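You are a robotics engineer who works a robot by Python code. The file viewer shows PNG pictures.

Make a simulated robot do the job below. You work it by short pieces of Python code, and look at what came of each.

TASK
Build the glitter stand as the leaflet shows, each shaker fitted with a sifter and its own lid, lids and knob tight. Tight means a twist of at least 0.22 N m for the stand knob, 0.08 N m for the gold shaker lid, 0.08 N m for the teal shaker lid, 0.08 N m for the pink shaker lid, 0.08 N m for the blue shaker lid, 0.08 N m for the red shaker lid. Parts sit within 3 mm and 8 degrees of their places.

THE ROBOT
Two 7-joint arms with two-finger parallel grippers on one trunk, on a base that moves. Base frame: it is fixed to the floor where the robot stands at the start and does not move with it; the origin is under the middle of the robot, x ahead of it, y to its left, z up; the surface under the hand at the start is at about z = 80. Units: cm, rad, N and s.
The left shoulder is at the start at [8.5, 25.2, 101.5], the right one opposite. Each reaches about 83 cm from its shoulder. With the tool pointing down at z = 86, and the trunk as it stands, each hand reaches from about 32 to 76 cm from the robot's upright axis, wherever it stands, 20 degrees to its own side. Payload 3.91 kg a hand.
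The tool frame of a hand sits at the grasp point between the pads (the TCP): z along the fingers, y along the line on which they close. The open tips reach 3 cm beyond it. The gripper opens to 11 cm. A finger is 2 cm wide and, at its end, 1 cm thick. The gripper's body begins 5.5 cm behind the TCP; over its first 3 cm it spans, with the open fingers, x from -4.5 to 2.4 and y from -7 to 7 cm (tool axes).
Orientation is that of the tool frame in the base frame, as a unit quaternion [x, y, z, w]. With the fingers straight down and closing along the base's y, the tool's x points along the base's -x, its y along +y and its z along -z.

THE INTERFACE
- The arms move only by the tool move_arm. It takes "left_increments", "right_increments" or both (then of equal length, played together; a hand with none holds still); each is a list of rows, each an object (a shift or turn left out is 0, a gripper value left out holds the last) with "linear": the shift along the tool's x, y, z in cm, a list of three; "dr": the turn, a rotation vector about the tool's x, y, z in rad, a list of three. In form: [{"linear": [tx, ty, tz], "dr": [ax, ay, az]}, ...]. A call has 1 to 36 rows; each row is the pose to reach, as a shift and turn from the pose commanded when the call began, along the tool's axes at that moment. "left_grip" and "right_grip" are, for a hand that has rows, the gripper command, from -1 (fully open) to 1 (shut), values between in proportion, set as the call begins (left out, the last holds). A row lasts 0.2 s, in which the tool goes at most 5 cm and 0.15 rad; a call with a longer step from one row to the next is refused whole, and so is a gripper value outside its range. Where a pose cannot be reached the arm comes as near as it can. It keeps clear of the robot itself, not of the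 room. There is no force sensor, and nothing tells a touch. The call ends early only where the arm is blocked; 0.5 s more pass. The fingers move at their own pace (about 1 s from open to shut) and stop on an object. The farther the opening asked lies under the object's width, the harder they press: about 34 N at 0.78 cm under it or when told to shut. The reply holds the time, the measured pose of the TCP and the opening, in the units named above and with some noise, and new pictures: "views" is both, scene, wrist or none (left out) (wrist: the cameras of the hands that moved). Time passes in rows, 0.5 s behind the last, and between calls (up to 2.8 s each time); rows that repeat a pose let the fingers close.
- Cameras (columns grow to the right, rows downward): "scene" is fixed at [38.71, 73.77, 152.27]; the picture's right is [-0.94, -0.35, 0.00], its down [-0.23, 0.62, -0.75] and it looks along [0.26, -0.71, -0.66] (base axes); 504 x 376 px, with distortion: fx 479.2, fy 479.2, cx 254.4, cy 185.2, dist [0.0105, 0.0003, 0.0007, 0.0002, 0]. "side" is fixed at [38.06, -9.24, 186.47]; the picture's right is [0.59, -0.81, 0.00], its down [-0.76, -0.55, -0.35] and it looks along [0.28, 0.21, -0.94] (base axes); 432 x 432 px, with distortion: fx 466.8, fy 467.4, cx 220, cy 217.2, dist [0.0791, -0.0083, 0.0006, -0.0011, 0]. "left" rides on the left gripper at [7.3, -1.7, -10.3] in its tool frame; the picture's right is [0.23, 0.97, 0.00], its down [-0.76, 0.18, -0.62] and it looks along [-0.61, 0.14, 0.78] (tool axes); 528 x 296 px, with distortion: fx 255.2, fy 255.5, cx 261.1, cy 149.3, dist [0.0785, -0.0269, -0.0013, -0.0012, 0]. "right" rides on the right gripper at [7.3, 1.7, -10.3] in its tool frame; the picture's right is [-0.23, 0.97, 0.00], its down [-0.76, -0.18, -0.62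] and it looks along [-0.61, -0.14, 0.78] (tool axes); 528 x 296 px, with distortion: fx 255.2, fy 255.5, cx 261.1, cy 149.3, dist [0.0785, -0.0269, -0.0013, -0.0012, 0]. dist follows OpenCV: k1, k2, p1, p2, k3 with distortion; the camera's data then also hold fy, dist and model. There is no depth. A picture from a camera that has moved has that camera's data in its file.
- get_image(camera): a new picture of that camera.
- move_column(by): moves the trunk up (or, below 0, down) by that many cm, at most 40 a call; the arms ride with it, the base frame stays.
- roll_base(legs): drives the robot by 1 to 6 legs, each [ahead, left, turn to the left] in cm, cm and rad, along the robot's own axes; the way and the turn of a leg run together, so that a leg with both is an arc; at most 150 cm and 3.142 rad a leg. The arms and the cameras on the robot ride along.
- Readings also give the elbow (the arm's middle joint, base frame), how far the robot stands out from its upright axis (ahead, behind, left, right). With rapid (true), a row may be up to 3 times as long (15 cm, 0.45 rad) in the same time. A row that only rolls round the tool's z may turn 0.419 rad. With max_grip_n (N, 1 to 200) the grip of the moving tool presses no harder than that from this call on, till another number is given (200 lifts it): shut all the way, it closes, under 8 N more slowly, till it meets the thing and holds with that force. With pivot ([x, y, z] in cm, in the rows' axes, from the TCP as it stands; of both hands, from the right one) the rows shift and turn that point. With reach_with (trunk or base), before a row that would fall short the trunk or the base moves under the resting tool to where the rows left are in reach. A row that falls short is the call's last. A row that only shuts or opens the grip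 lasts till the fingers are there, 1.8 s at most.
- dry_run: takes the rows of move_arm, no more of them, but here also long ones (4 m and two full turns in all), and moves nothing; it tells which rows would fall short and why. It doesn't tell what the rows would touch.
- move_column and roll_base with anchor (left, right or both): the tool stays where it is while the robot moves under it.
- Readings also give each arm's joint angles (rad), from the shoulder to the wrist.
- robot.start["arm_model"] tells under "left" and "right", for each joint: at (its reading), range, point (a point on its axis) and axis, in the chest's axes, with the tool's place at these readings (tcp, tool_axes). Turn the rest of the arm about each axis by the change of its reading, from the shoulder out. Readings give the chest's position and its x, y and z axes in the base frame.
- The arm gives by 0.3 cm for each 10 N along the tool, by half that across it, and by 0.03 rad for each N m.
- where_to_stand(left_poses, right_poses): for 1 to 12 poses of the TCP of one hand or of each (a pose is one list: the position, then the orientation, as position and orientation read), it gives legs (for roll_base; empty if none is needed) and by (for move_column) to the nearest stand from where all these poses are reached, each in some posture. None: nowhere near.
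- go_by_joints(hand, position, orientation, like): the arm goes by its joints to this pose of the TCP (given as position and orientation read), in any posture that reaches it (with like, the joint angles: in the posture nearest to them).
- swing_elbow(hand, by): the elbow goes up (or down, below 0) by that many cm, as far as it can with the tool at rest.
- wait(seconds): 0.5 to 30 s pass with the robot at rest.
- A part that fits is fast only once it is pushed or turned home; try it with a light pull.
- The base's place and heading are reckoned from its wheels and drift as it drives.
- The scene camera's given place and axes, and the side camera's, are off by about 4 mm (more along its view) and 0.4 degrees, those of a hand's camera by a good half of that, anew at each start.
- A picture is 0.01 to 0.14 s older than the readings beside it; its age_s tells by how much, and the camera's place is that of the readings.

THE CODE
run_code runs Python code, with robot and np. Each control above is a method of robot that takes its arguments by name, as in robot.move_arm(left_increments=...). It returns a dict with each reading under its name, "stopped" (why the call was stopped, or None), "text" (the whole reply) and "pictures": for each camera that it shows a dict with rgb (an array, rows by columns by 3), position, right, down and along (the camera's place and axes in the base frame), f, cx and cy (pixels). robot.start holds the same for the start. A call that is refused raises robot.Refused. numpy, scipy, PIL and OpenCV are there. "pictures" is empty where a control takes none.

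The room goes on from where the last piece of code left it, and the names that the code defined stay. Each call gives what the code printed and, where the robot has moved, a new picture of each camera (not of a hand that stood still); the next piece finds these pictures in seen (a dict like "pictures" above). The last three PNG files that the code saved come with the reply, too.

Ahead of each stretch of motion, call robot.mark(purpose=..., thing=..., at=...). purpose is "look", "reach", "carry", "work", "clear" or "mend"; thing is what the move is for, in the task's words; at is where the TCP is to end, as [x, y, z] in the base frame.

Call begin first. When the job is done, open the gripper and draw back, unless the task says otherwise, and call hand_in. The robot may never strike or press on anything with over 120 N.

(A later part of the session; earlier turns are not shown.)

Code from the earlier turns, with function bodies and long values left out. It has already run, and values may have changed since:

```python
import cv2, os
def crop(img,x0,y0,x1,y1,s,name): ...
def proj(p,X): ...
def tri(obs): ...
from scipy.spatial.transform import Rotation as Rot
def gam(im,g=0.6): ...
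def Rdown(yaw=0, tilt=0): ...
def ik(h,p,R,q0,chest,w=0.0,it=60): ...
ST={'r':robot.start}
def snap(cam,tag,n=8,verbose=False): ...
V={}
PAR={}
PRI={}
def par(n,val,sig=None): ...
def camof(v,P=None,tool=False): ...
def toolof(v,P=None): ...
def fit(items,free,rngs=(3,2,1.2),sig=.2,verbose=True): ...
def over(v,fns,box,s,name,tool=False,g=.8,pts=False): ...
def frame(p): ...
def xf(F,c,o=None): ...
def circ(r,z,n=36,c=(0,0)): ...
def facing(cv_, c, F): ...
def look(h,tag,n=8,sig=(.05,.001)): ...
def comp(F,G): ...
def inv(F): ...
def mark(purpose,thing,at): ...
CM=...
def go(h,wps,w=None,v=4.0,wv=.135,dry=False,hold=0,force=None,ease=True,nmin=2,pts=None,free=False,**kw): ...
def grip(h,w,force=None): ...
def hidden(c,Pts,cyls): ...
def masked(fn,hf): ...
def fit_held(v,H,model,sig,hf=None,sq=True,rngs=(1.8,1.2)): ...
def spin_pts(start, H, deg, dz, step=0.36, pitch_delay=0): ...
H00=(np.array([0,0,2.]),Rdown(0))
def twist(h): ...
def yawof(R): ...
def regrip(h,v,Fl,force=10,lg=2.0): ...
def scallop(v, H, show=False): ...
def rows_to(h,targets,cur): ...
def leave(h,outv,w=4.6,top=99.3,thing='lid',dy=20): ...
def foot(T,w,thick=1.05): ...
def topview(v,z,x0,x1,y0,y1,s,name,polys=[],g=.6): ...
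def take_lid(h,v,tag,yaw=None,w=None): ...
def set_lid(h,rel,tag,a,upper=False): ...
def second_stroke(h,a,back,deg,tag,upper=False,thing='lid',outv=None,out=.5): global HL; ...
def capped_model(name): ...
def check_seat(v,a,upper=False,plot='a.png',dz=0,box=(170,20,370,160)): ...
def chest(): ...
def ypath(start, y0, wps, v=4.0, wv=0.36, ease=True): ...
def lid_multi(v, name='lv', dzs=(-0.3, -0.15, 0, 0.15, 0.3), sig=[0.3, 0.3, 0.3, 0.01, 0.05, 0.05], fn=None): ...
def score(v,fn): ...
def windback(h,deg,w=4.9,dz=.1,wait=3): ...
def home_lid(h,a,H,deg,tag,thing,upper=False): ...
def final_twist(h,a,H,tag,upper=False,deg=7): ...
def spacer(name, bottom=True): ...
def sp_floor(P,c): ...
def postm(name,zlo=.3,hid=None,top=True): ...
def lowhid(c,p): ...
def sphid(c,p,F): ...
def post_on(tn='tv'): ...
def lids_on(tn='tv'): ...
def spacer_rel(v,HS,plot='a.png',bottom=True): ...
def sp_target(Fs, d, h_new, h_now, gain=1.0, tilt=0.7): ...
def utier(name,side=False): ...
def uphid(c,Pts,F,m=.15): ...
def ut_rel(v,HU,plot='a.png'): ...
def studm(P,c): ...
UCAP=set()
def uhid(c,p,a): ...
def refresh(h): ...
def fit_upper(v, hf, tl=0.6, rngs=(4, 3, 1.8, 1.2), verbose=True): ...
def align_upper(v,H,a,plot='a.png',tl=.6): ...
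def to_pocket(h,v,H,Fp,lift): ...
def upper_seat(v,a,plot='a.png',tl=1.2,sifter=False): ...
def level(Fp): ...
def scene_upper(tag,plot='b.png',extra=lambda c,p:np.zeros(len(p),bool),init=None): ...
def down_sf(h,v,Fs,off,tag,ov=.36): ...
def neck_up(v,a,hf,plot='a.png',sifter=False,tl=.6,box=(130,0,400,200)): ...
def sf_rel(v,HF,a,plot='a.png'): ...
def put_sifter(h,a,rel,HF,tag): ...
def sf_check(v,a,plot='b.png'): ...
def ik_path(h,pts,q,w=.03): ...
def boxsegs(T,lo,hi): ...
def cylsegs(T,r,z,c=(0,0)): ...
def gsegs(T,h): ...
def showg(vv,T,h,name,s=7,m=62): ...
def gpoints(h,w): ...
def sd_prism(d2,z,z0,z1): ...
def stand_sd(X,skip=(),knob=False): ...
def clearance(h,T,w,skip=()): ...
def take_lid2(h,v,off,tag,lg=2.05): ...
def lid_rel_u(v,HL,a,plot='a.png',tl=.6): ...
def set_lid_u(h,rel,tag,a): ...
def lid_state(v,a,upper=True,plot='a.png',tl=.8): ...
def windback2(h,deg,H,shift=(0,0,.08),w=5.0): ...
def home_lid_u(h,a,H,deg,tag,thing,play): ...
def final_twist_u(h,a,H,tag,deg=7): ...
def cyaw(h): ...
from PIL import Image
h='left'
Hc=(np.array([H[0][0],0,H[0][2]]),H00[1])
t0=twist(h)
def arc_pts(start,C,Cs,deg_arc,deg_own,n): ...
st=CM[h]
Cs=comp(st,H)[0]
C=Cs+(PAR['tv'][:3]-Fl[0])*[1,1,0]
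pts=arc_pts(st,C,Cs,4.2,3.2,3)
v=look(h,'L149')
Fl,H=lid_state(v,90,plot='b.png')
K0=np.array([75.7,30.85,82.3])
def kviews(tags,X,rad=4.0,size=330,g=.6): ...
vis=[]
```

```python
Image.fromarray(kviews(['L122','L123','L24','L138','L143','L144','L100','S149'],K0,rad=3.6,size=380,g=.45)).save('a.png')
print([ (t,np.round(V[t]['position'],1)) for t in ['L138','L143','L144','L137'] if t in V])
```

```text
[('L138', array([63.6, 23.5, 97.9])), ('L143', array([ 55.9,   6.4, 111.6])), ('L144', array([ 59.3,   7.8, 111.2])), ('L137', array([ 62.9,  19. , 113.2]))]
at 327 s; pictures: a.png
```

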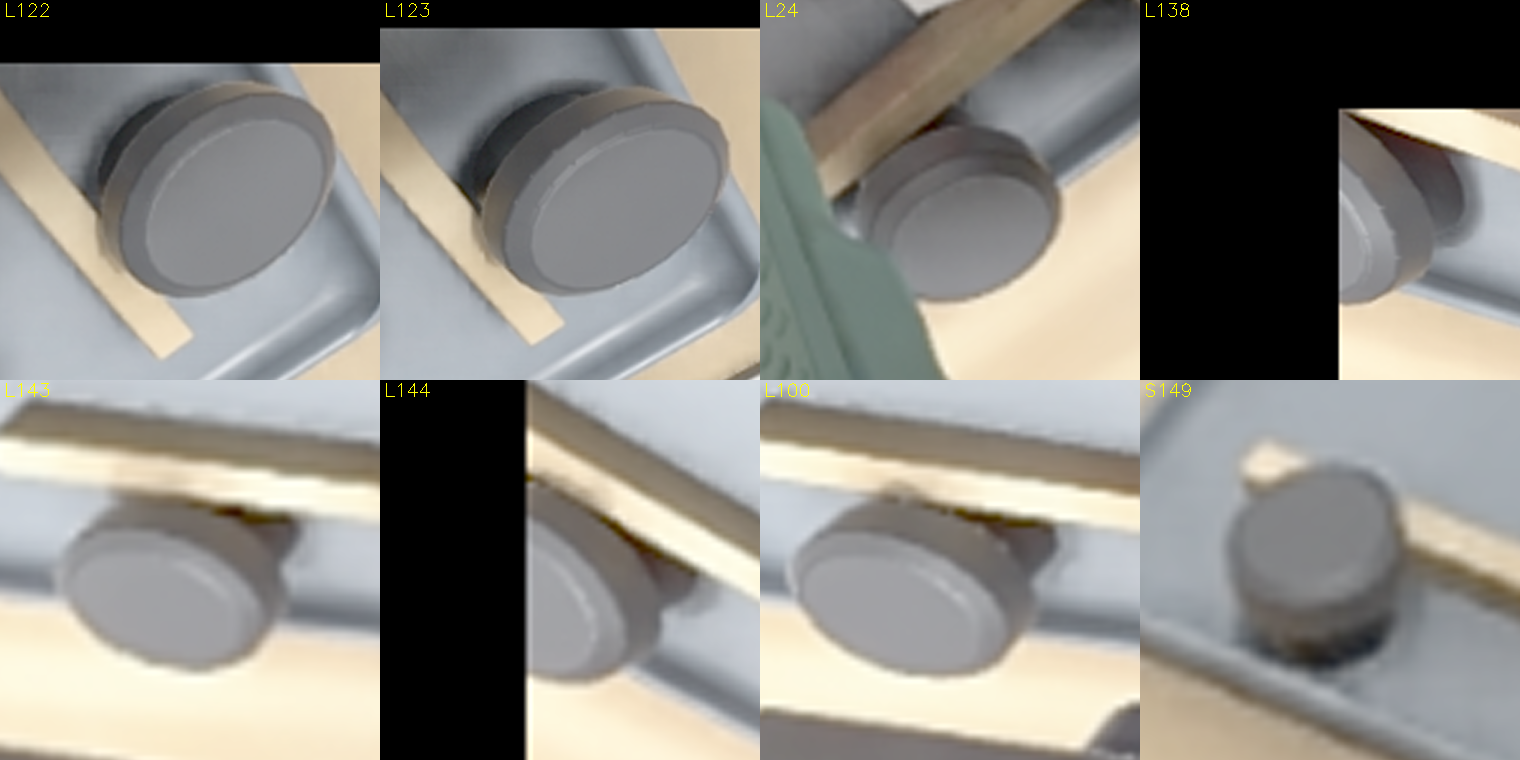

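```python
def knobm(name,foot=True):
    def fn(P,c):
        F=frame(P[name]); rh,rt,ch,hh,rs,Hk=P['kdim']
        k0=xf(F,circ(rt,0,40),{'rng':1.6,'w':.8}); k0[2]['vis']=facing(k0,c,F)>-.1
        k1=xf(F,circ(rh,-ch,40),{'rng':3}); fc=facing(k1,c,F); k1[2]['vis']=(fc>-.45)
        k2=xf(F,circ(rh,-hh,40),{'rng':3}); k2[2]['vis']=facing(k2,c,F)>.1
        k4=xf(F,circ(rt,0,40),{'rng':2}); k4[2]['vis']=facing(k4,c,F)<-.62
        o=[k0,k1,k2,k4]
        if foot:
            k3=xf(F,circ(rs,-Hk,36),{'rng':2,'w':.6}); k3[2]['vis']=(facing(k3,c,F)>.1)&~hidden(c,k3[0],[(F[0][:2],rh+.12,F[0][2]-hh,F[0][2])]); o.append(k3)
        return o
    return fn
def kover(tags,fn,X,rad=3.2,size=380,g=.5):
    tiles=[]
    for t in tags:
        vv=V[t]; c=camof(vv); uv=proj(c,X[None])[0]; d=np.dot(X-c['position'],c['along']); r=rad*c['f']/d; s=size/(2*r)
        M=np.array([[s,0,size/2-uv[0]*s],[0,s,size/2-uv[1]*s]])
        im=cv2.warpAffine(gam(vv['rgb'],g),M,(size,size),flags=cv2.INTER_CUBIC); cv2.putText(im,t,(4,16),0,.6,(255,255,0),1)
        for k in fn(PAR,c):
            vis=k[2].get('vis',np.ones(len(k[0]),bool))
            if vis.any():
                for q in proj(c,k[0][vis]): cv2.circle(im,tuple(int(round(a)) for a in M@[q[0],q[1],1]),1,(0,255,0),-1)
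        tiles.append(im)
    n=min(4,len(tiles))
    while len(tiles)%n: tiles.append(np.zeros_like(tiles[0]))
    return np.vstack([np.hstack(tiles[i:i+n]) for i in range(0,len(tiles),n)])
par('kn',[75.8,31.0,83.25,0,0,0],[.5,.5,.4,.01,.05,.05]); par('kdim',[1.8,1.5,.25,1.0,1.25,2.6],[.3,.3,.15,.3,.3,.3])
tags=['L122','L123','L24','L138','L143','L144','L100','S149']
Image.fromarray(kover(tags,knobm('kn'),K0)).save('a.png')
```

```text
at 327 s; pictures: a.png
```

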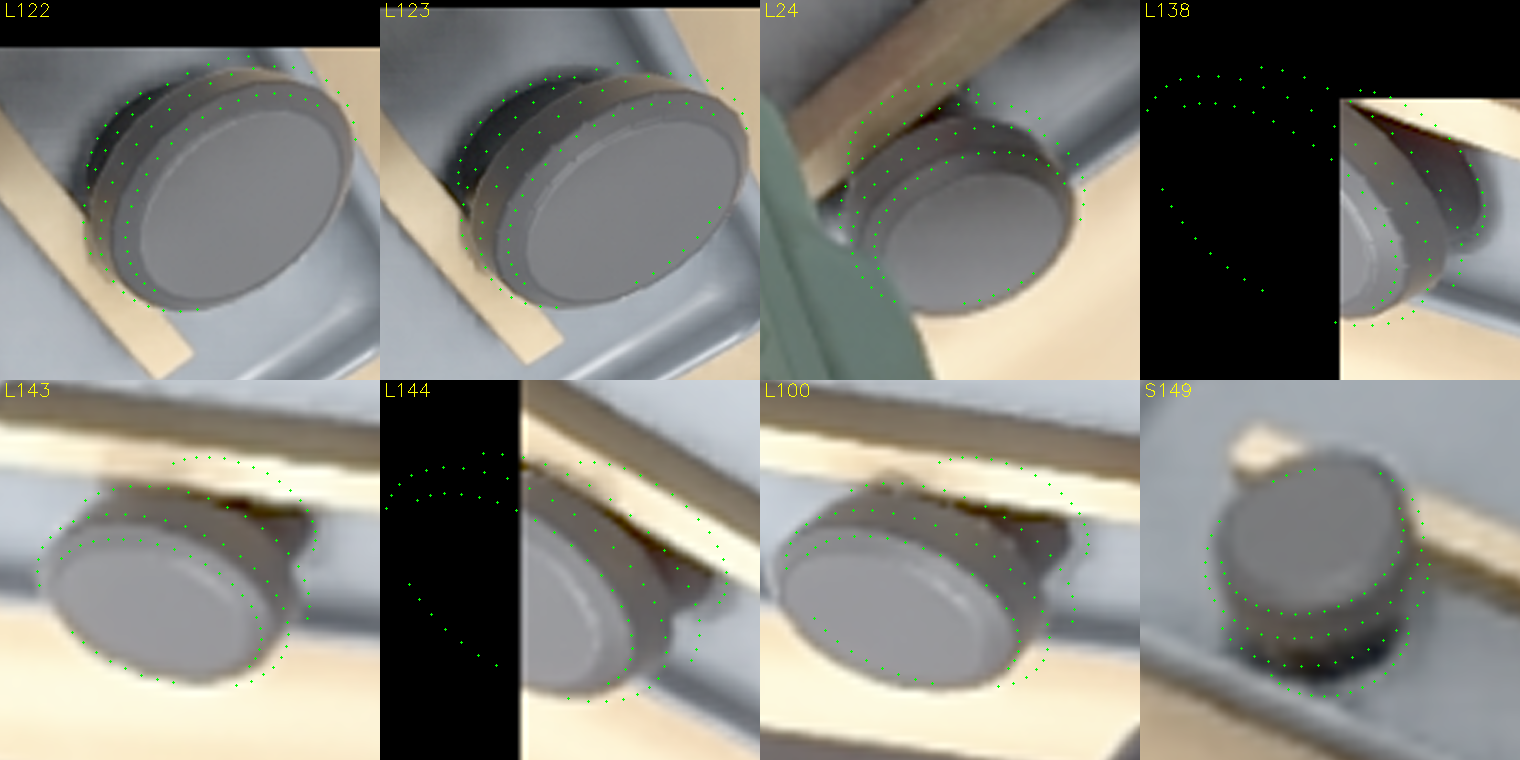

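```python
par('kn',[75.82,31.05,83.5,0,0,0],[.5,.5,.4,.01,.05,.05]); par('kdim',[1.68,1.42,.27,1.05,1.15,2.85],[.3,.3,.15,.3,.3,.3])
div=lambda c,p: np.array([ (lambda t:(t>0.004)&(np.abs((p+(c['position']-p)*t[:,None])[:,1]-29.15)<.75))((81.95-p[:,2])/(c['position'][2]-p[:,2])) ])[0]
km=masked(knobm('kn'),div)
fit([(V[t],km) for t in ['L122','L123','L24','L138','L143','L144','L100']],['kn','kdim'],(3,2,1.5,1.2))
Image.fromarray(kover(tags,km,K0)).save('a.png')
```

```text
L122: n=67 med|e|=0.45 >0.6:0.31
   L123: n=74 med|e|=0.30 >0.6:0.26
   L24: n=37 med|e|=0.54 >0.6:0.46
   L138: n=37 med|e|=0.31 >0.6:0.14
   L143: n=69 med|e|=0.54 >0.6:0.36
   L144: n=25 med|e|=0.31 >0.6:0.08
   L100: n=40 med|e|=0.38 >0.6:0.30
   kn [75.877 30.987 83.527  0.     0.001  0.002] +- [0.01  0.005 0.014 0.01  0.049 0.05 ]
   kdim [1.676 1.367 0.308 1.313 1.247 2.95 ] +- [0.004 0.005 0.011 0.013 0.041 0.076]
at 327 s; pictures: a.png
```

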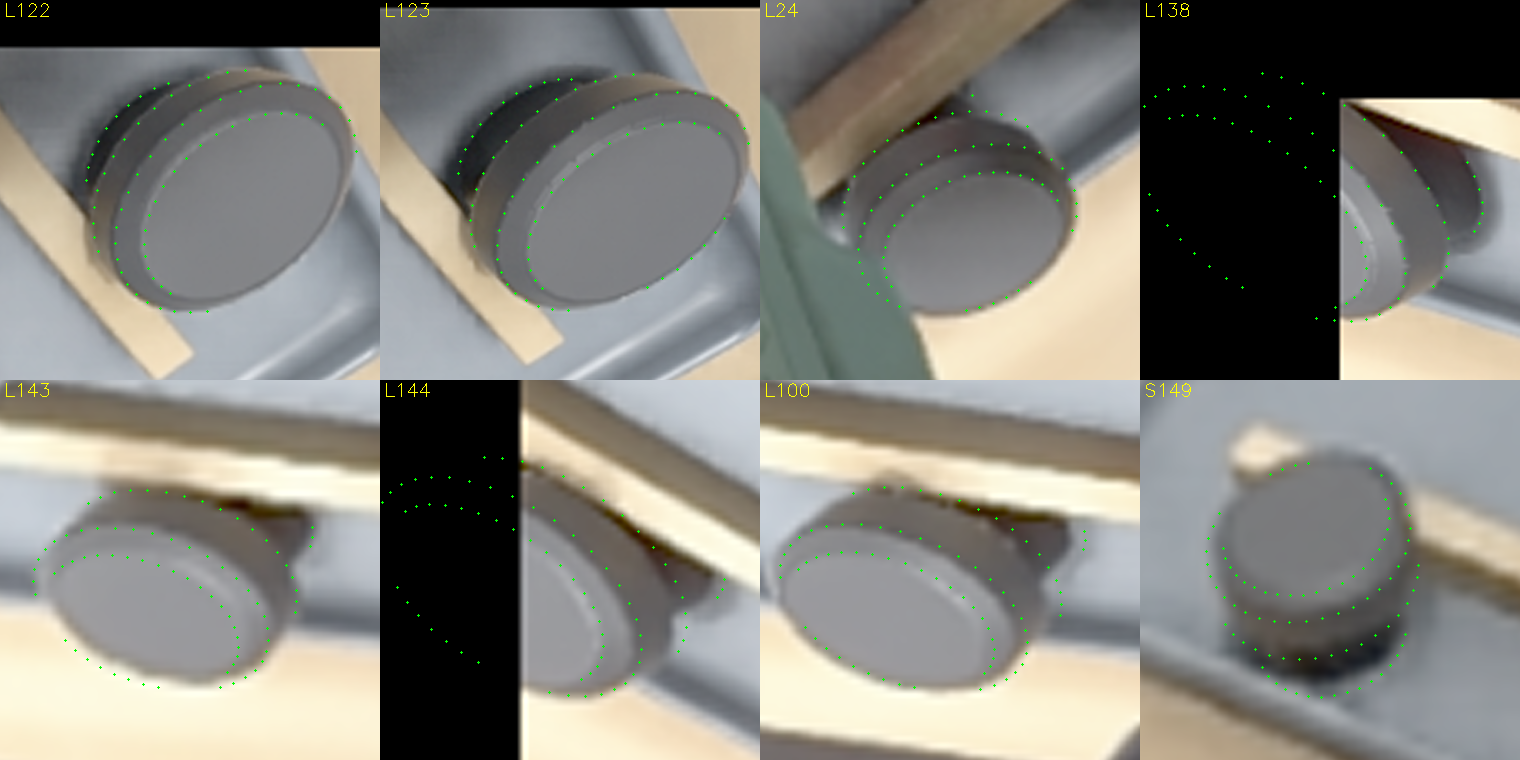

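```python
Pst=PAR['utier'][:3].copy(); LGK=1.55
for w_ in (3.36,3.9,4.1):
    print(w_,[(d,clearance('left',(Pst+[0,0,2.87+LGK],Rdown(-97.8+d)),w_)['fing']) for d in(0,30,35,38,40,42,45,48,-35,-40,-45)])
h='left'; y0=cyaw(h); y0=y0-360 if y0>0 else y0; print(y0)
P0=CM[h][0]; KH=PAR['kn'][:3]+[0,0,LGK+3.4]
wps=[(P0+[0,0,2.3],y0,1.6),(P0+[3.0,1.5,3.6],y0+20),(np.array([66.5,22.0,102.0]),-150),(np.array([73.8,29.0,94.0]),-98),(KH+[0,0,1.2],-88,3.2),(KH,-88,1.2)]
pts=[CM[h]]*2+ypath(CM[h],y0,wps,v=4.2,wv=.33)
q=np.array(ST['r']['left_joint angles']); ch=chest()
for p in pts:
    q,ep,er,el=ik('left',p[0],p[1],q,ch); print(p[0],round(yawof(p[1])),min(clearance(h,p,5.).values()),round(max((P@p[1].T+p[0])[:,0].max() for P in gpoints(h,5).values()),1),np.round(q,2))
go(h,None,pts=pts,dry=True)
```

```text
3.36 [(0, 1.42), (30, 1.1), (35, 0.86), (38, 0.73), (40, 0.64), (42, 0.53), (45, 0.37), (48, 0.21), (-35, 0.86), (-40, 0.64), (-45, 0.37)]
3.9 [(0, 1.42), (30, 1.1), (35, 0.84), (38, 0.69), (40, 0.59), (42, 0.49), (45, 0.35), (48, 0.18), (-35, 0.84), (-40, 0.59), (-45, 0.35)]
4.1 [(0, 1.42), (30, 1.1), (35, 0.83), (38, 0.67), (40, 0.57), (42, 0.47), (45, 0.33), (48, 0.17), (-35, 0.83), (-40, 0.57), (-45, 0.33)]
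-230.6
[ 55.32   13.753 101.028] 129 0.38 64.6 [ 2.47  0.25 -1.35  1.76  1.91 -1.8  -2.44]
[ 55.32   13.753 101.028] 129 0.38 64.6 [ 2.47  0.25 -1.35  1.76  1.91 -1.8  -2.44]
[ 55.32   13.753 101.65 ] 129 0.38 64.6 [ 2.48  0.24 -1.34  1.75  1.92 -1.81 -2.44]
[ 55.32   13.753 102.932] 129 1.14 64.6 [ 2.5   0.24 -1.32  1.72  1.94 -1.83 -2.45]
[ 57.211  14.655 104.428] 142 2.57 67.5 [ 2.53  0.25 -1.34  1.65  1.95 -1.84 -2.31]
[ 60.134  16.48  104.466] 162 2.75 70.9 [ 2.55  0.29 -1.4   1.58  1.95 -1.83 -2.07]
[ 62.728  18.597 103.735] -178 3.72 72.9 [ 2.56  0.33 -1.45  1.54  1.93 -1.81 -1.83]
[ 65.247  20.869 102.627] -159 4.58 74.9 [ 2.56  0.37 -1.51  1.5   1.92 -1.79 -1.6 ]
[ 67.771  23.159 101.173] -141 5.92 75.8 [ 2.55  0.4  -1.56  1.45  1.9  -1.76 -1.37]
[70.407 25.681 98.61 ] -121 6.78 76.4 [ 2.52  0.43 -1.63  1.4   1.87 -1.71 -1.13]
[72.775 28.004 95.565] -104 8.37 78.8 [ 2.48  0.45 -1.68  1.35  1.83 -1.66 -0.92]
[74.578 29.745 92.698] -94 9.5 80.4 [ 2.44  0.46 -1.71  1.3   1.81 -1.61 -0.81]
[75.844 30.955 89.965] -88 9.89 81.6 [ 2.4   0.46 -1.74  1.26  1.78 -1.57 -0.76]
[75.877 30.987 88.785] -88 9.76 81.7 [ 2.38  0.47 -1.75  1.27  1.77 -1.55 -0.75]
[75.877 30.987 88.477] -88 9.74 81.7 [ 2.38  0.47 -1.75  1.27  1.77 -1.54 -0.75]
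15 rows: every row is in reach
at 327 s; pictures: scene, side
```

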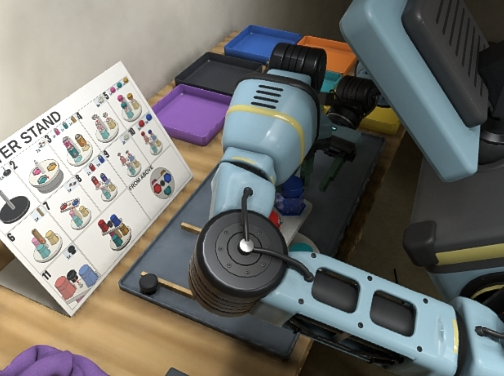

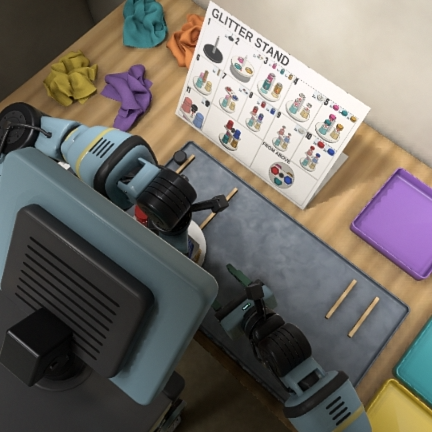

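```python
cs,cd=camof(V['S149']),camof(V['D149'])
for a,b in [((72,316),(176,113)),((193,171),(303,208)),((122,62),(369,106))]:
    print(tri([(cs,np.array(a,float)),(cd,np.array(b,float))]))
print(ST['r']['right_joint angles'],CM['right'][0])
```

```text
(array([86.194, 40.322, 80.368]), [array([-1.21, -0.49]), array([-0.29,  0.81])])
(array([82.854, -1.212, 81.793]), [array([0.11, 0.05]), array([ 0.05, -0.11])])
(array([ 97.611,  -2.076, 106.502]), [array([-1.92, -1.23]), array([-0.85,  2.23])])
[2.004, 1.183, -1.391, 2.407, -1.44, 0.559, -0.18] [54.358  2.064 92.873]
at 327 s; pictures: none, as the robot has not moved
```

```python
mark('reach','stand knob',KH-[0,0,3.4])
go(h,None,pts=[CM[h]]+pts,w=4.8,rapid=True)
v=look(h,'L150'); par('kv',PAR['kn'],[.4,.4,.12,.01,.05,.05])
fit([(v,knobm('kv'))],['kv'],(3,1.8,1.2)); print(comp(inv(toolof(v)),frame(PAR['kv']))[0])
over(v,[knobm('kv')],(130,0,400,200),5,'a.png',g=.55)
sc=scene_upper('S150')
```

```text
t=330.9 left rows=16 p=[75.711 31.069 88.493] w=4.79 err=[-0.166  0.082  0.016] rot=[-0.001 -0.001 -0.001] q=[2.426, 0.463, -1.815, 1.272, 1.82, -1.51, -0.761] chest=[19.78, 13.08, 102.69]
   L150: n=66 med|e|=0.37 >0.6:0.29
   kv [75.811 31.05  83.696  0.    -0.004  0.002] +- [0.009 0.024 0.063 0.01  0.05  0.05 ]
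[-0.016  0.096  4.796]
   S150: n=66 med|e|=0.11 >0.6:0.06
   S150: n=48 med|e|=0.07 >0.6:0.00
   us [ 55.899  18.43   93.371 172.05   -0.102  -0.269] +- [0.06  0.191 0.208 0.224 0.398 0.603]
   ls [ 55.901  18.399  83.364 169.265  -0.001   0.001] +- [0.031 0.092 0.117 0.293 0.05  0.05 ]
upper-lower [-0.002  0.031 10.007]
at 331 s; pictures: scene, left, side, a.png, b.png
```

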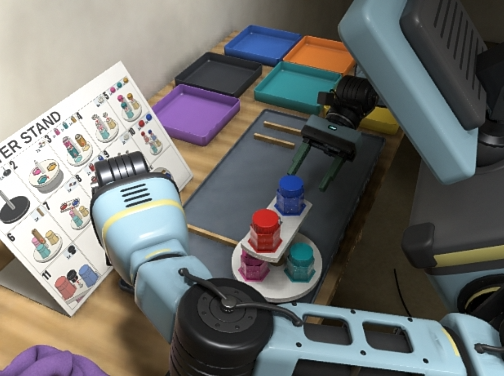

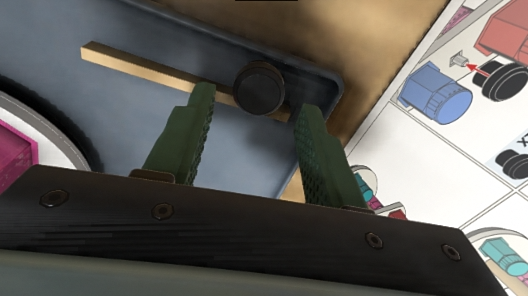

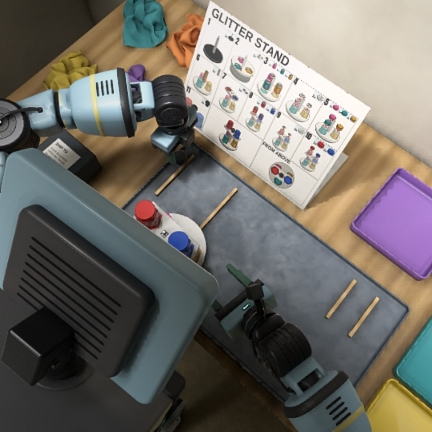

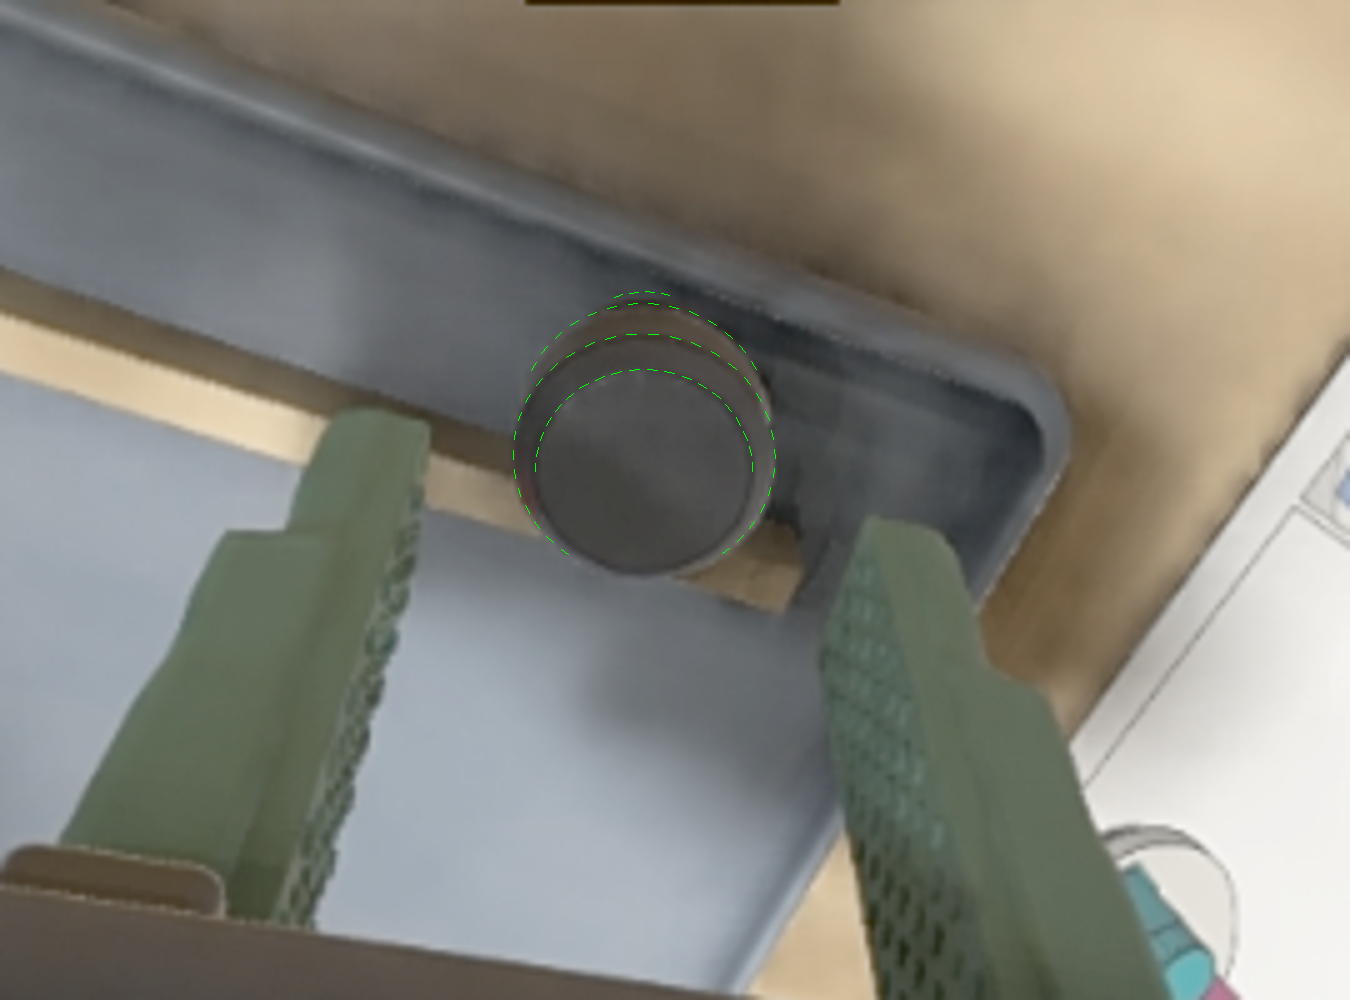

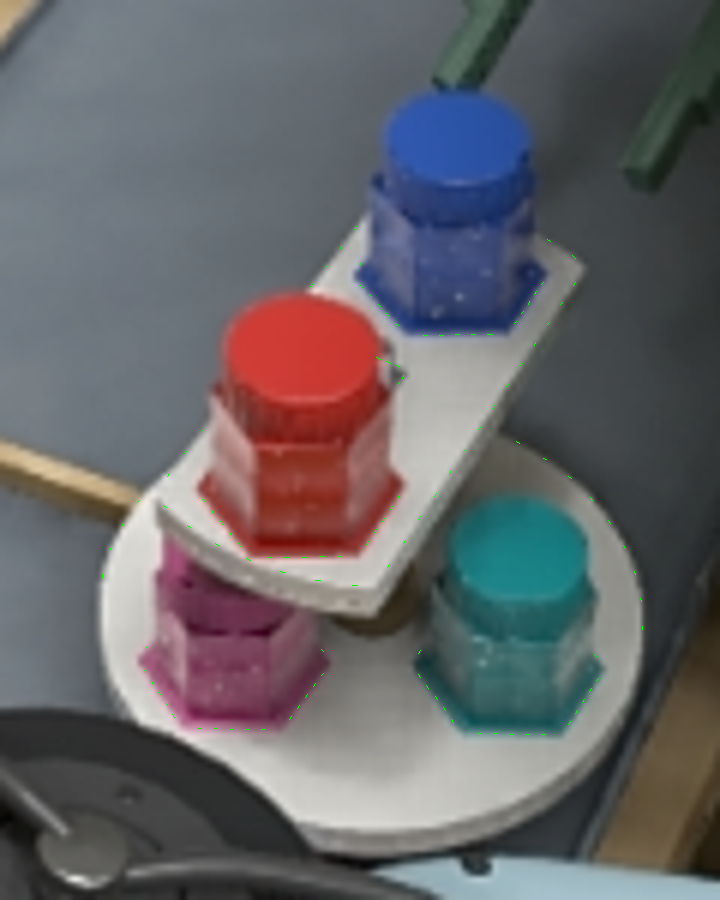

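```python
crop(v['rgb'],388,0,528,200,6,'a.png')
par('kv',PAR['kn'],[.4,.4,.3,.01,.05,.05]); par('kdim',PAR['kdim'],[.1,.1,.1,.2,.2,.2])
tg=['L122','L123','L138','L143','L100','L150']
free=['kv','kdim']+[n for n in PAR if any(n.endswith(t) for t in tg)]
print(free)
```

```text
['kv', 'kdim', 'n_L100', 'n_L122', 'n_L123', 'n_L138', 'n_L143', 'n_L150']
at 331 s; pictures: a.png
```

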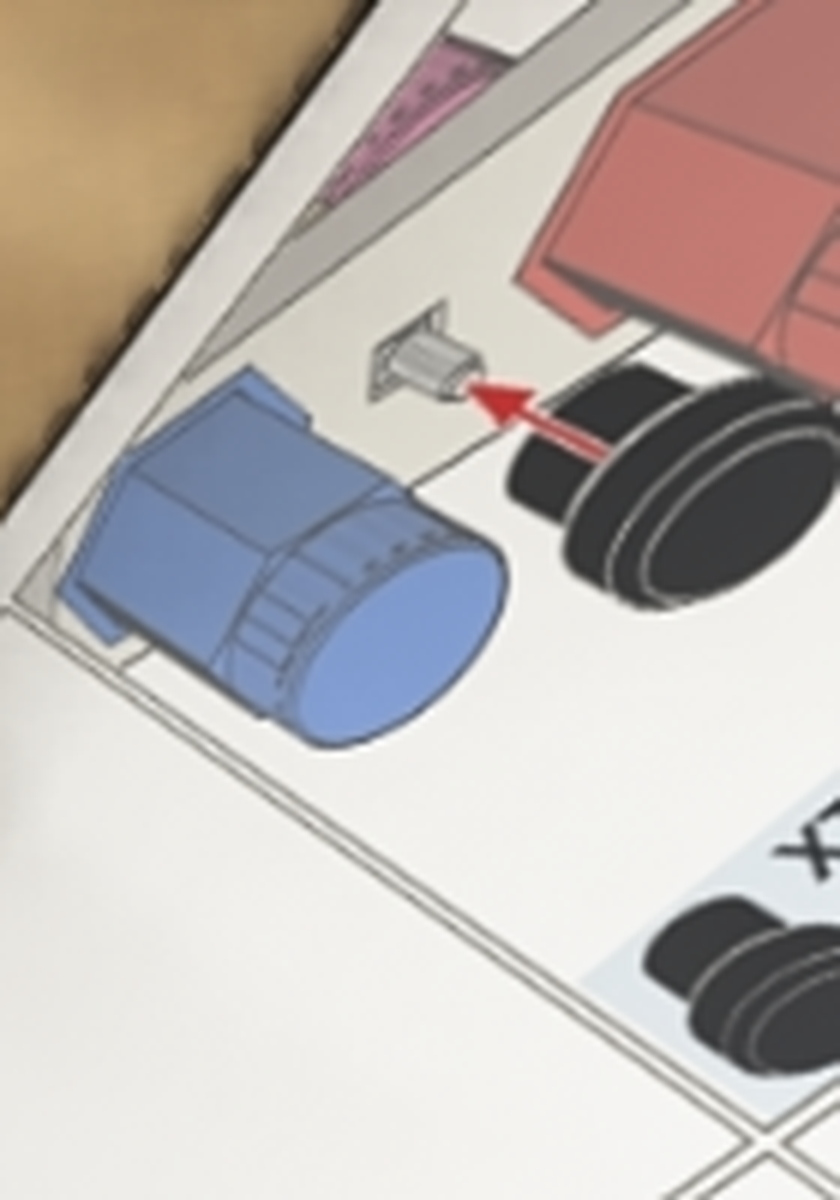

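```python
km=masked(knobm('kv',False),div)
for t in tg: PRI['n_'+t]=(PAR['n_'+t].copy(),np.array([.06]*3+[.001]*3))
fit([(V[t],km) for t in tg],free,(2,1.5,1.2,1.0))
print(comp(inv(toolof(v)),frame(PAR['kv']))[0])
Image.fromarray(kover(tg,km,K0+[0,0,.5],rad=2.6,size=380)).save('a.png')
```

```text
L122: n=64 med|e|=0.25 >0.6:0.19
   L123: n=66 med|e|=0.35 >0.6:0.27
   L138: n=28 med|e|=0.20 >0.6:0.11
   L143: n=72 med|e|=0.20 >0.6:0.17
   L100: n=63 med|e|=0.27 >0.6:0.17
   L150: n=65 med|e|=0.35 >0.6:0.26
   kv [75.854 30.97  83.535  0.    -0.005  0.002] +- [0.038 0.03  0.05  0.01  0.049 0.05 ]
   kdim [1.685 1.364 0.257 1.251 1.247 2.95 ] +- [0.006 0.006 0.012 0.015 0.2   0.2  ]
   n_L100 [-0.1   -0.    -0.076 -0.     0.001  0.   ] +- [0.042 0.045 0.046 0.001 0.001 0.001]
   n_L122 [ 0.046 -0.006  0.036  0.    -0.    -0.   ] +- [0.033 0.029 0.042 0.001 0.001 0.001]
   n_L123 [-0.005 -0.014 -0.005 -0.    -0.    -0.   ] +- [0.033 0.029 0.04  0.001 0.001 0.001]
   n_L138 [-0.     0.017  0.009  0.    -0.     0.   ] +- [0.04  0.036 0.048 0.001 0.001 0.001]
   n_L143 [ 0.033  0.033  0.065  0.001 -0.001  0.   ] +- [0.042 0.047 0.048 0.001 0.001 0.001]
   n_L150 [ 0.027 -0.029 -0.028  0.    -0.    -0.   ] +- [0.035 0.044 0.048 0.001 0.001 0.001]
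[-0.068  0.11   4.929]
at 331 s; pictures: a.png
```

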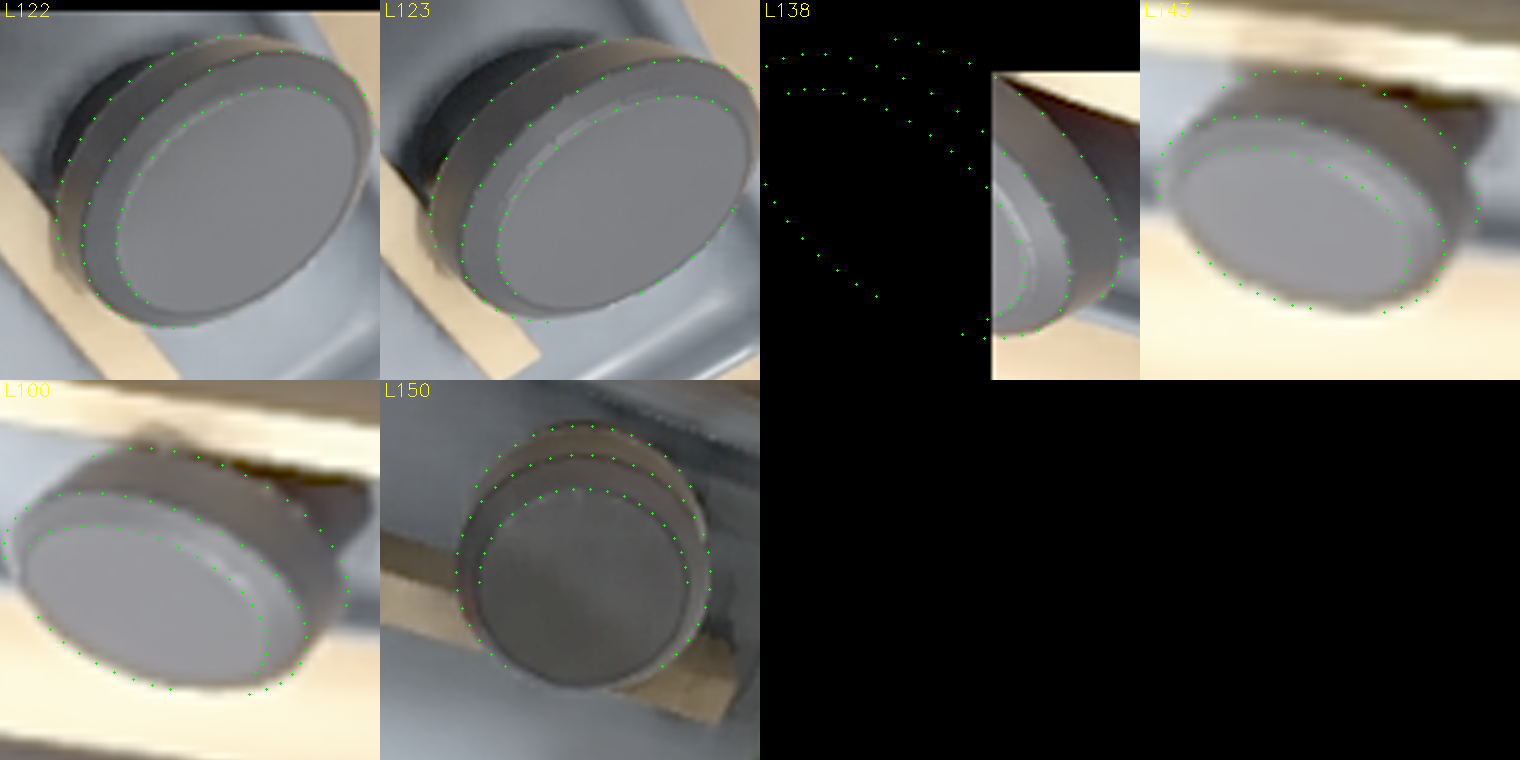

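```python
G=(CM[h][0]+CM[h][1]@np.array([-.05,.09,3.37]),CM[h][1])
go(h,[(G[0]+[0,0,1.5],G[1],1.2),G+(.8,)])
v=look(h,'L151'); par('kv',[*(toolof(v)[0]-[0,0,1.56]),0,0,0],[.3,.3,.08,.01,.05,.05])
fit([(v,knobm('kv',False))],['kv'],(3,1.8,1.2)); H=comp(inv(toolof(v)),frame(PAR['kv'])); print(H[0])
over(v,[knobm('kv',False)],(130,0,400,200),5,'a.png',g=.55)
```

```text
t=332.3 left rows=5 p=[75.818 31.056 85.075] w=4.79 err=[-0.151  0.115 -0.032] rot=[-0.002  0.001 -0.002] q=[2.368, 0.463, -1.822, 1.278, 1.782, -1.461, -0.754] chest=[19.78, 13.08, 102.69]
   L151: n=54 med|e|=0.40 >0.6:0.35
   kv [75.79  31.026 83.506 -0.     0.001 -0.001] +- [0.008 0.023 0.048 0.01  0.05  0.05 ]
[-0.026 -0.028  1.568]
at 332 s; pictures: scene, left, side, a.png
```

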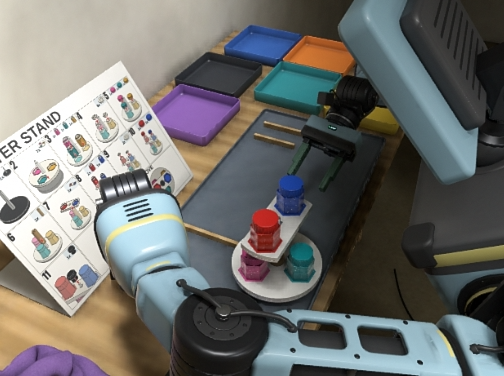

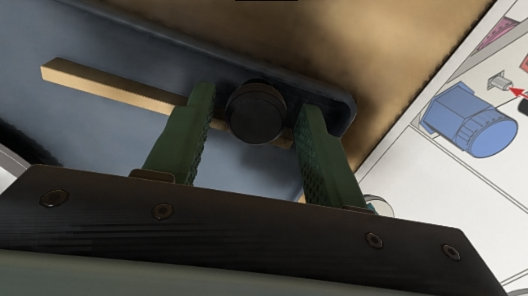

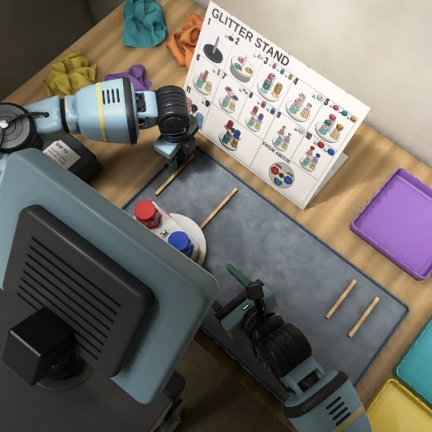

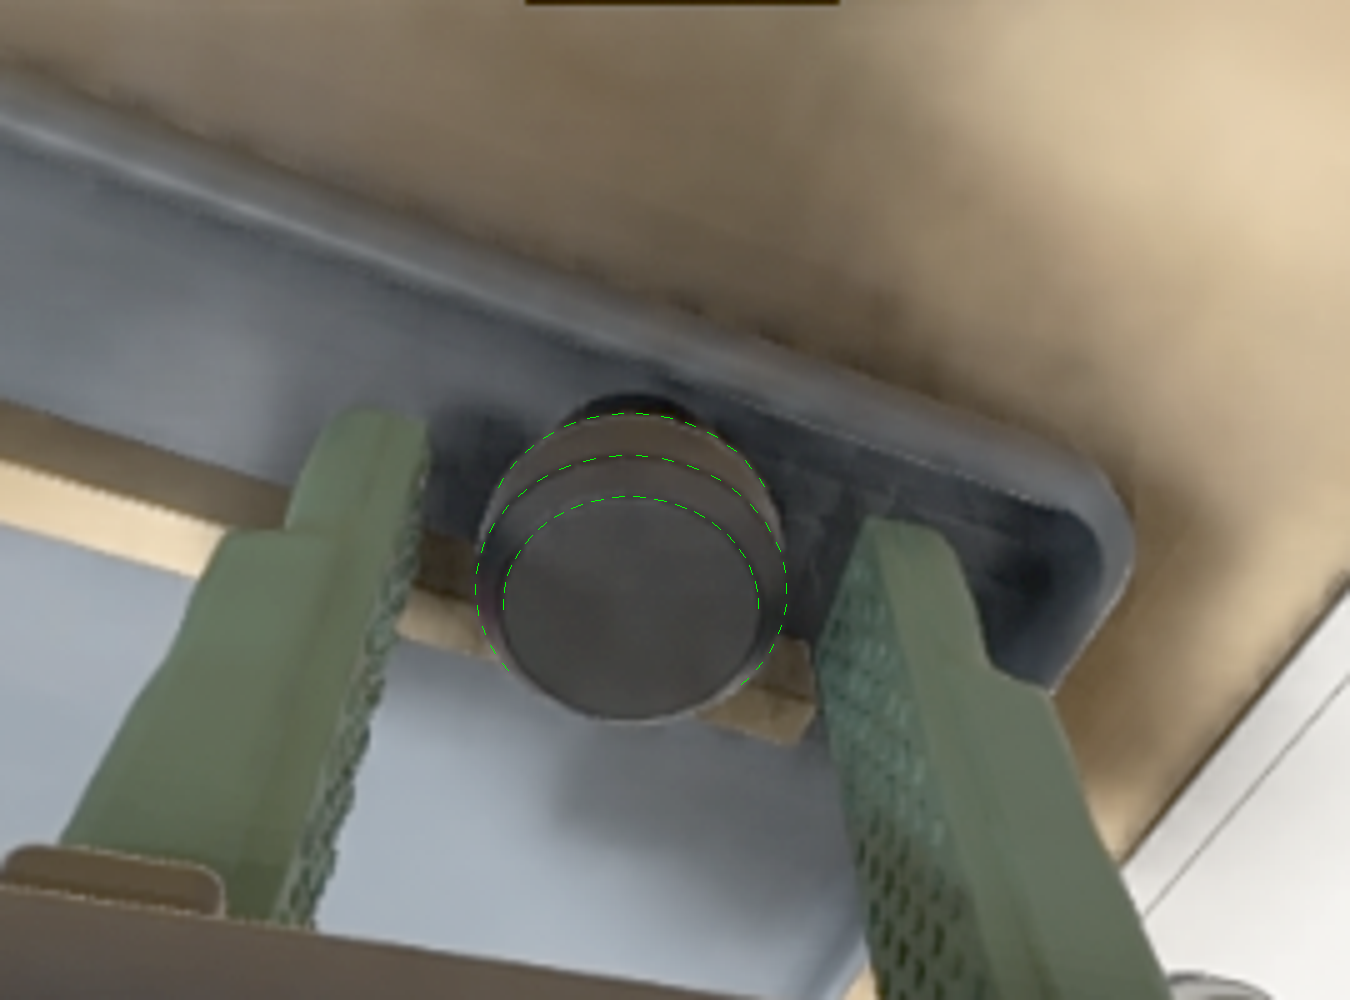

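```python
grip('left',0,12)
v=look(h,'L152'); print(v['w'])
def heldknob(v,H,sz=.06):
    v['mask']=v['bmask']|(cv2.erode(v['fmask'].astype(np.uint8),np.ones((2,2)))>0)
    H2,f=fit_held(v,(np.array([H[0][0],0,H[0][2]]),Rdown(0)),lambda n:knobm(n,False),[.08,.015,sz,.01,.05,.4],sq=True,rngs=(2.,1.5,1.2)); print(' knob in tool',H2[0],H2[1][:,2]); return H2,f
HK,f=heldknob(v,H); over(v,[f],(130,0,400,200),5,'a.png',g=.55)
YK=-97.8; P0=CM[h][0]; TH=np.array([55.87,18.55,103.3])
wps=[(P0+[0,0,2.5],-88,1.8),(P0+[-3.0,-2.5,10.5],-84),(np.array([66.,21.2,101.8]),-72),(np.array([60.,18.6,103.5]),-62,3.2),(TH,YK+40,2.)]
pts=ypath(CM[h],-88,wps,v=4.2,wv=.135)
q=np.array(ST['r']['left_joint angles']); ch=chest()
for p in pts:
    q,ep,er,el=ik('left',p[0],p[1],q,ch); kb=p[0]+circ(1.3,-4.45,16)[0]
    print(p[0],round(yawof(p[1])),min(clearance(h,p,3.4).values()),round(stand_sd(kb).min(),2),np.round(q,2))
go(h,None,pts=pts,dry=True)
```

```text
t=334.0 left rows=1 p=[75.822 31.042 85.086] w=3.31 err=[-0.147  0.102 -0.021] rot=[-0.002  0.    -0.002] q=[2.367, 0.463, -1.82, 1.278, 1.78, -1.461, -0.754] chest=[19.78, 13.08, 102.69]
3.31
   L152: n=40 med|e|=0.23 >0.6:0.10
   ih [-0.008  0.006 -1.571  0.    -0.    -0.415] +- [0.022 0.007 0.046 0.01  0.05  0.344]
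 knob in tool [0.008 0.006 1.571] [ 0.007  0.    -1.   ]
[75.969 30.941 85.555] -88 9.77 13.92 [ 2.38  0.46 -1.82  1.27  1.79 -1.47 -0.76]
[75.969 30.941 87.105] -88 9.77 13.92 [ 2.4   0.46 -1.81  1.26  1.8  -1.5  -0.76]
[75.34  30.437 90.384] -87 9.5 13.37 [ 2.45  0.46 -1.79  1.28  1.83 -1.55 -0.73]
[73.521 28.925 94.643] -85 9.19 11.6 [ 2.52  0.45 -1.76  1.32  1.88 -1.61 -0.63]
[71.484 26.846 97.585] -82 8.13 9.67 [ 2.57  0.43 -1.74  1.36  1.92 -1.65 -0.51]
[ 68.903  23.821 100.028] -77 6.93 7.84 [ 2.63  0.39 -1.71  1.41  1.97 -1.67 -0.33]
[ 66.135  21.286 101.74 ] -72 4.92 6.44 [ 2.67  0.36 -1.7   1.47  2.02 -1.67 -0.16]
[ 63.181  19.607 102.872] -67 3.5 3.95 [ 2.71  0.35 -1.68  1.55  2.07 -1.66  0.02]
[ 60.298  18.62  103.491] -62 2.6 2.69 [ 2.75  0.35 -1.67  1.63  2.11 -1.64  0.18]
[ 58.02   18.566 103.484] -60 1.74 1.64 [ 2.77  0.37 -1.67  1.71  2.14 -1.62  0.29]
[ 56.463  18.552 103.387] -58 1.59 1.41 [ 2.79  0.39 -1.66  1.77  2.15 -1.61  0.35]
[ 55.87  18.55 103.3 ] -58 1.57 1.44 [ 2.8   0.39 -1.66  1.79  2.16 -1.6   0.37]
12 rows: every row is in reach
at 334 s; pictures: scene, left, side, a.png
```

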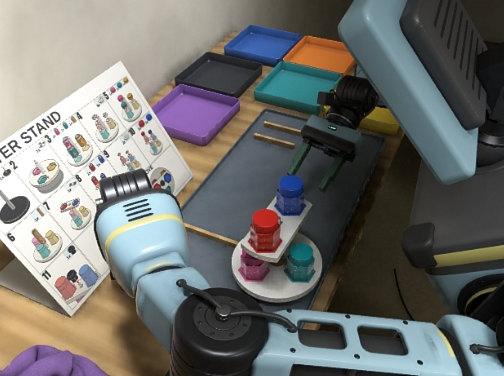

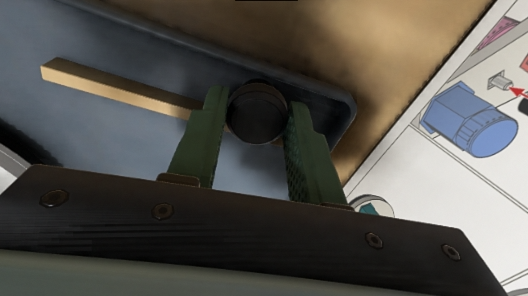

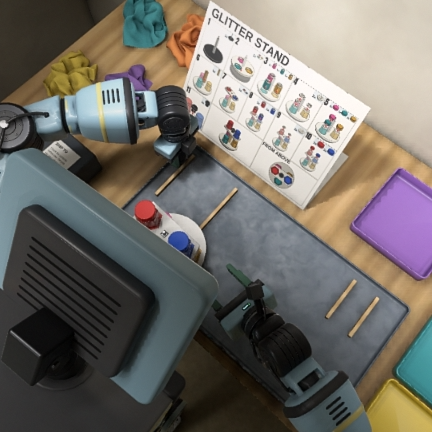

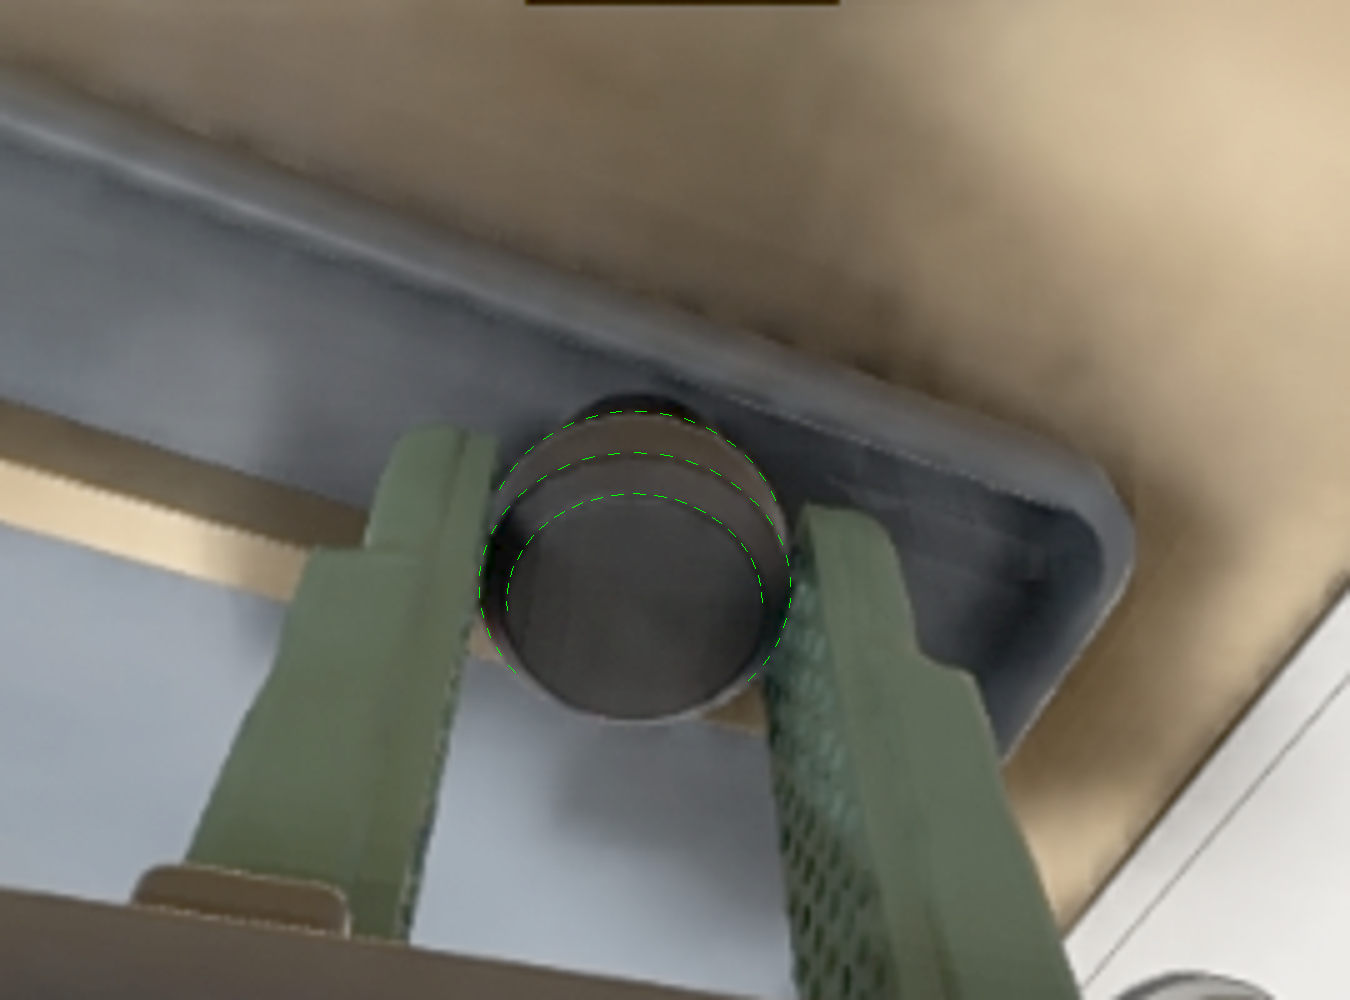

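```python
mark('carry','stand knob',[55.87,18.55,98.1])
go(h,None,pts=pts)
v=look(h,'L153'); HK,f=heldknob(v,HK)
def knobhid(c,p,Fk):
    return hidden(c,p,[(Fk[0][:2],1.85,Fk[0][2]-1.35,Fk[0][2]),(Fk[0][:2],1.3,Fk[0][2]-2.95,Fk[0][2]-1.3)])
def stand_view(v,HK,plot='a.png',tl=.6,stud=True):
    Fk=comp(toolof(v),HK); hf=lambda c,p:knobhid(c,p,Fk)|uhid(c,p,None)
    fn,fl=fit_upper(v,hf,tl); fs=[fn,fl]
    if stud:
        par('stud',[0,0,1.33],[.06,.06,.05]); f3=masked(studm,lambda c,p:knobhid(c,p,Fk)); fs.append(f3)
    if plot: over(v,fs,(130,0,400,200),5,plot)
    print('knob - tier',Fk[0]-PAR['tv'][:3]); return Fk
print(PAR['studdim'])
Fk=stand_view(v,HK)
```

```text
t=336.9 left rows=12 p=[ 55.674  18.471 103.397] w=3.31 err=[-0.196 -0.079  0.097] rot=[-0.002  0.004 -0.002] q=[2.716, 0.398, -1.581, 1.798, 2.105, -1.649, 0.41] chest=[19.68, 13.04, 103.22]
   L153: n=46 med|e|=0.39 >0.6:0.26
   ih [ 0.025  0.002 -1.599 -0.     0.001 -0.156] +- [0.022 0.008 0.044 0.01  0.05  0.351]
 knob in tool [-0.025  0.002  1.599] [ 0.003 -0.    -1.   ]
[0.268 0.35  0.12 ]
   L153: n=28 med|e|=0.15 >0.6:0.00
   L153: n=11 med|e|=0.04 >0.6:0.00
   tv [ 55.636  18.433  93.538 172.551   0.344   0.028] +- [0.028 0.035 0.092 0.309 0.704 0.525]
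   lo [ -0.007  -0.017 -10.011 169.202] +- [0.029 0.027 0.039 0.393]
knob - tier [0.047 0.015 8.26 ]
at 337 s; pictures: scene, left, side, a.png
```

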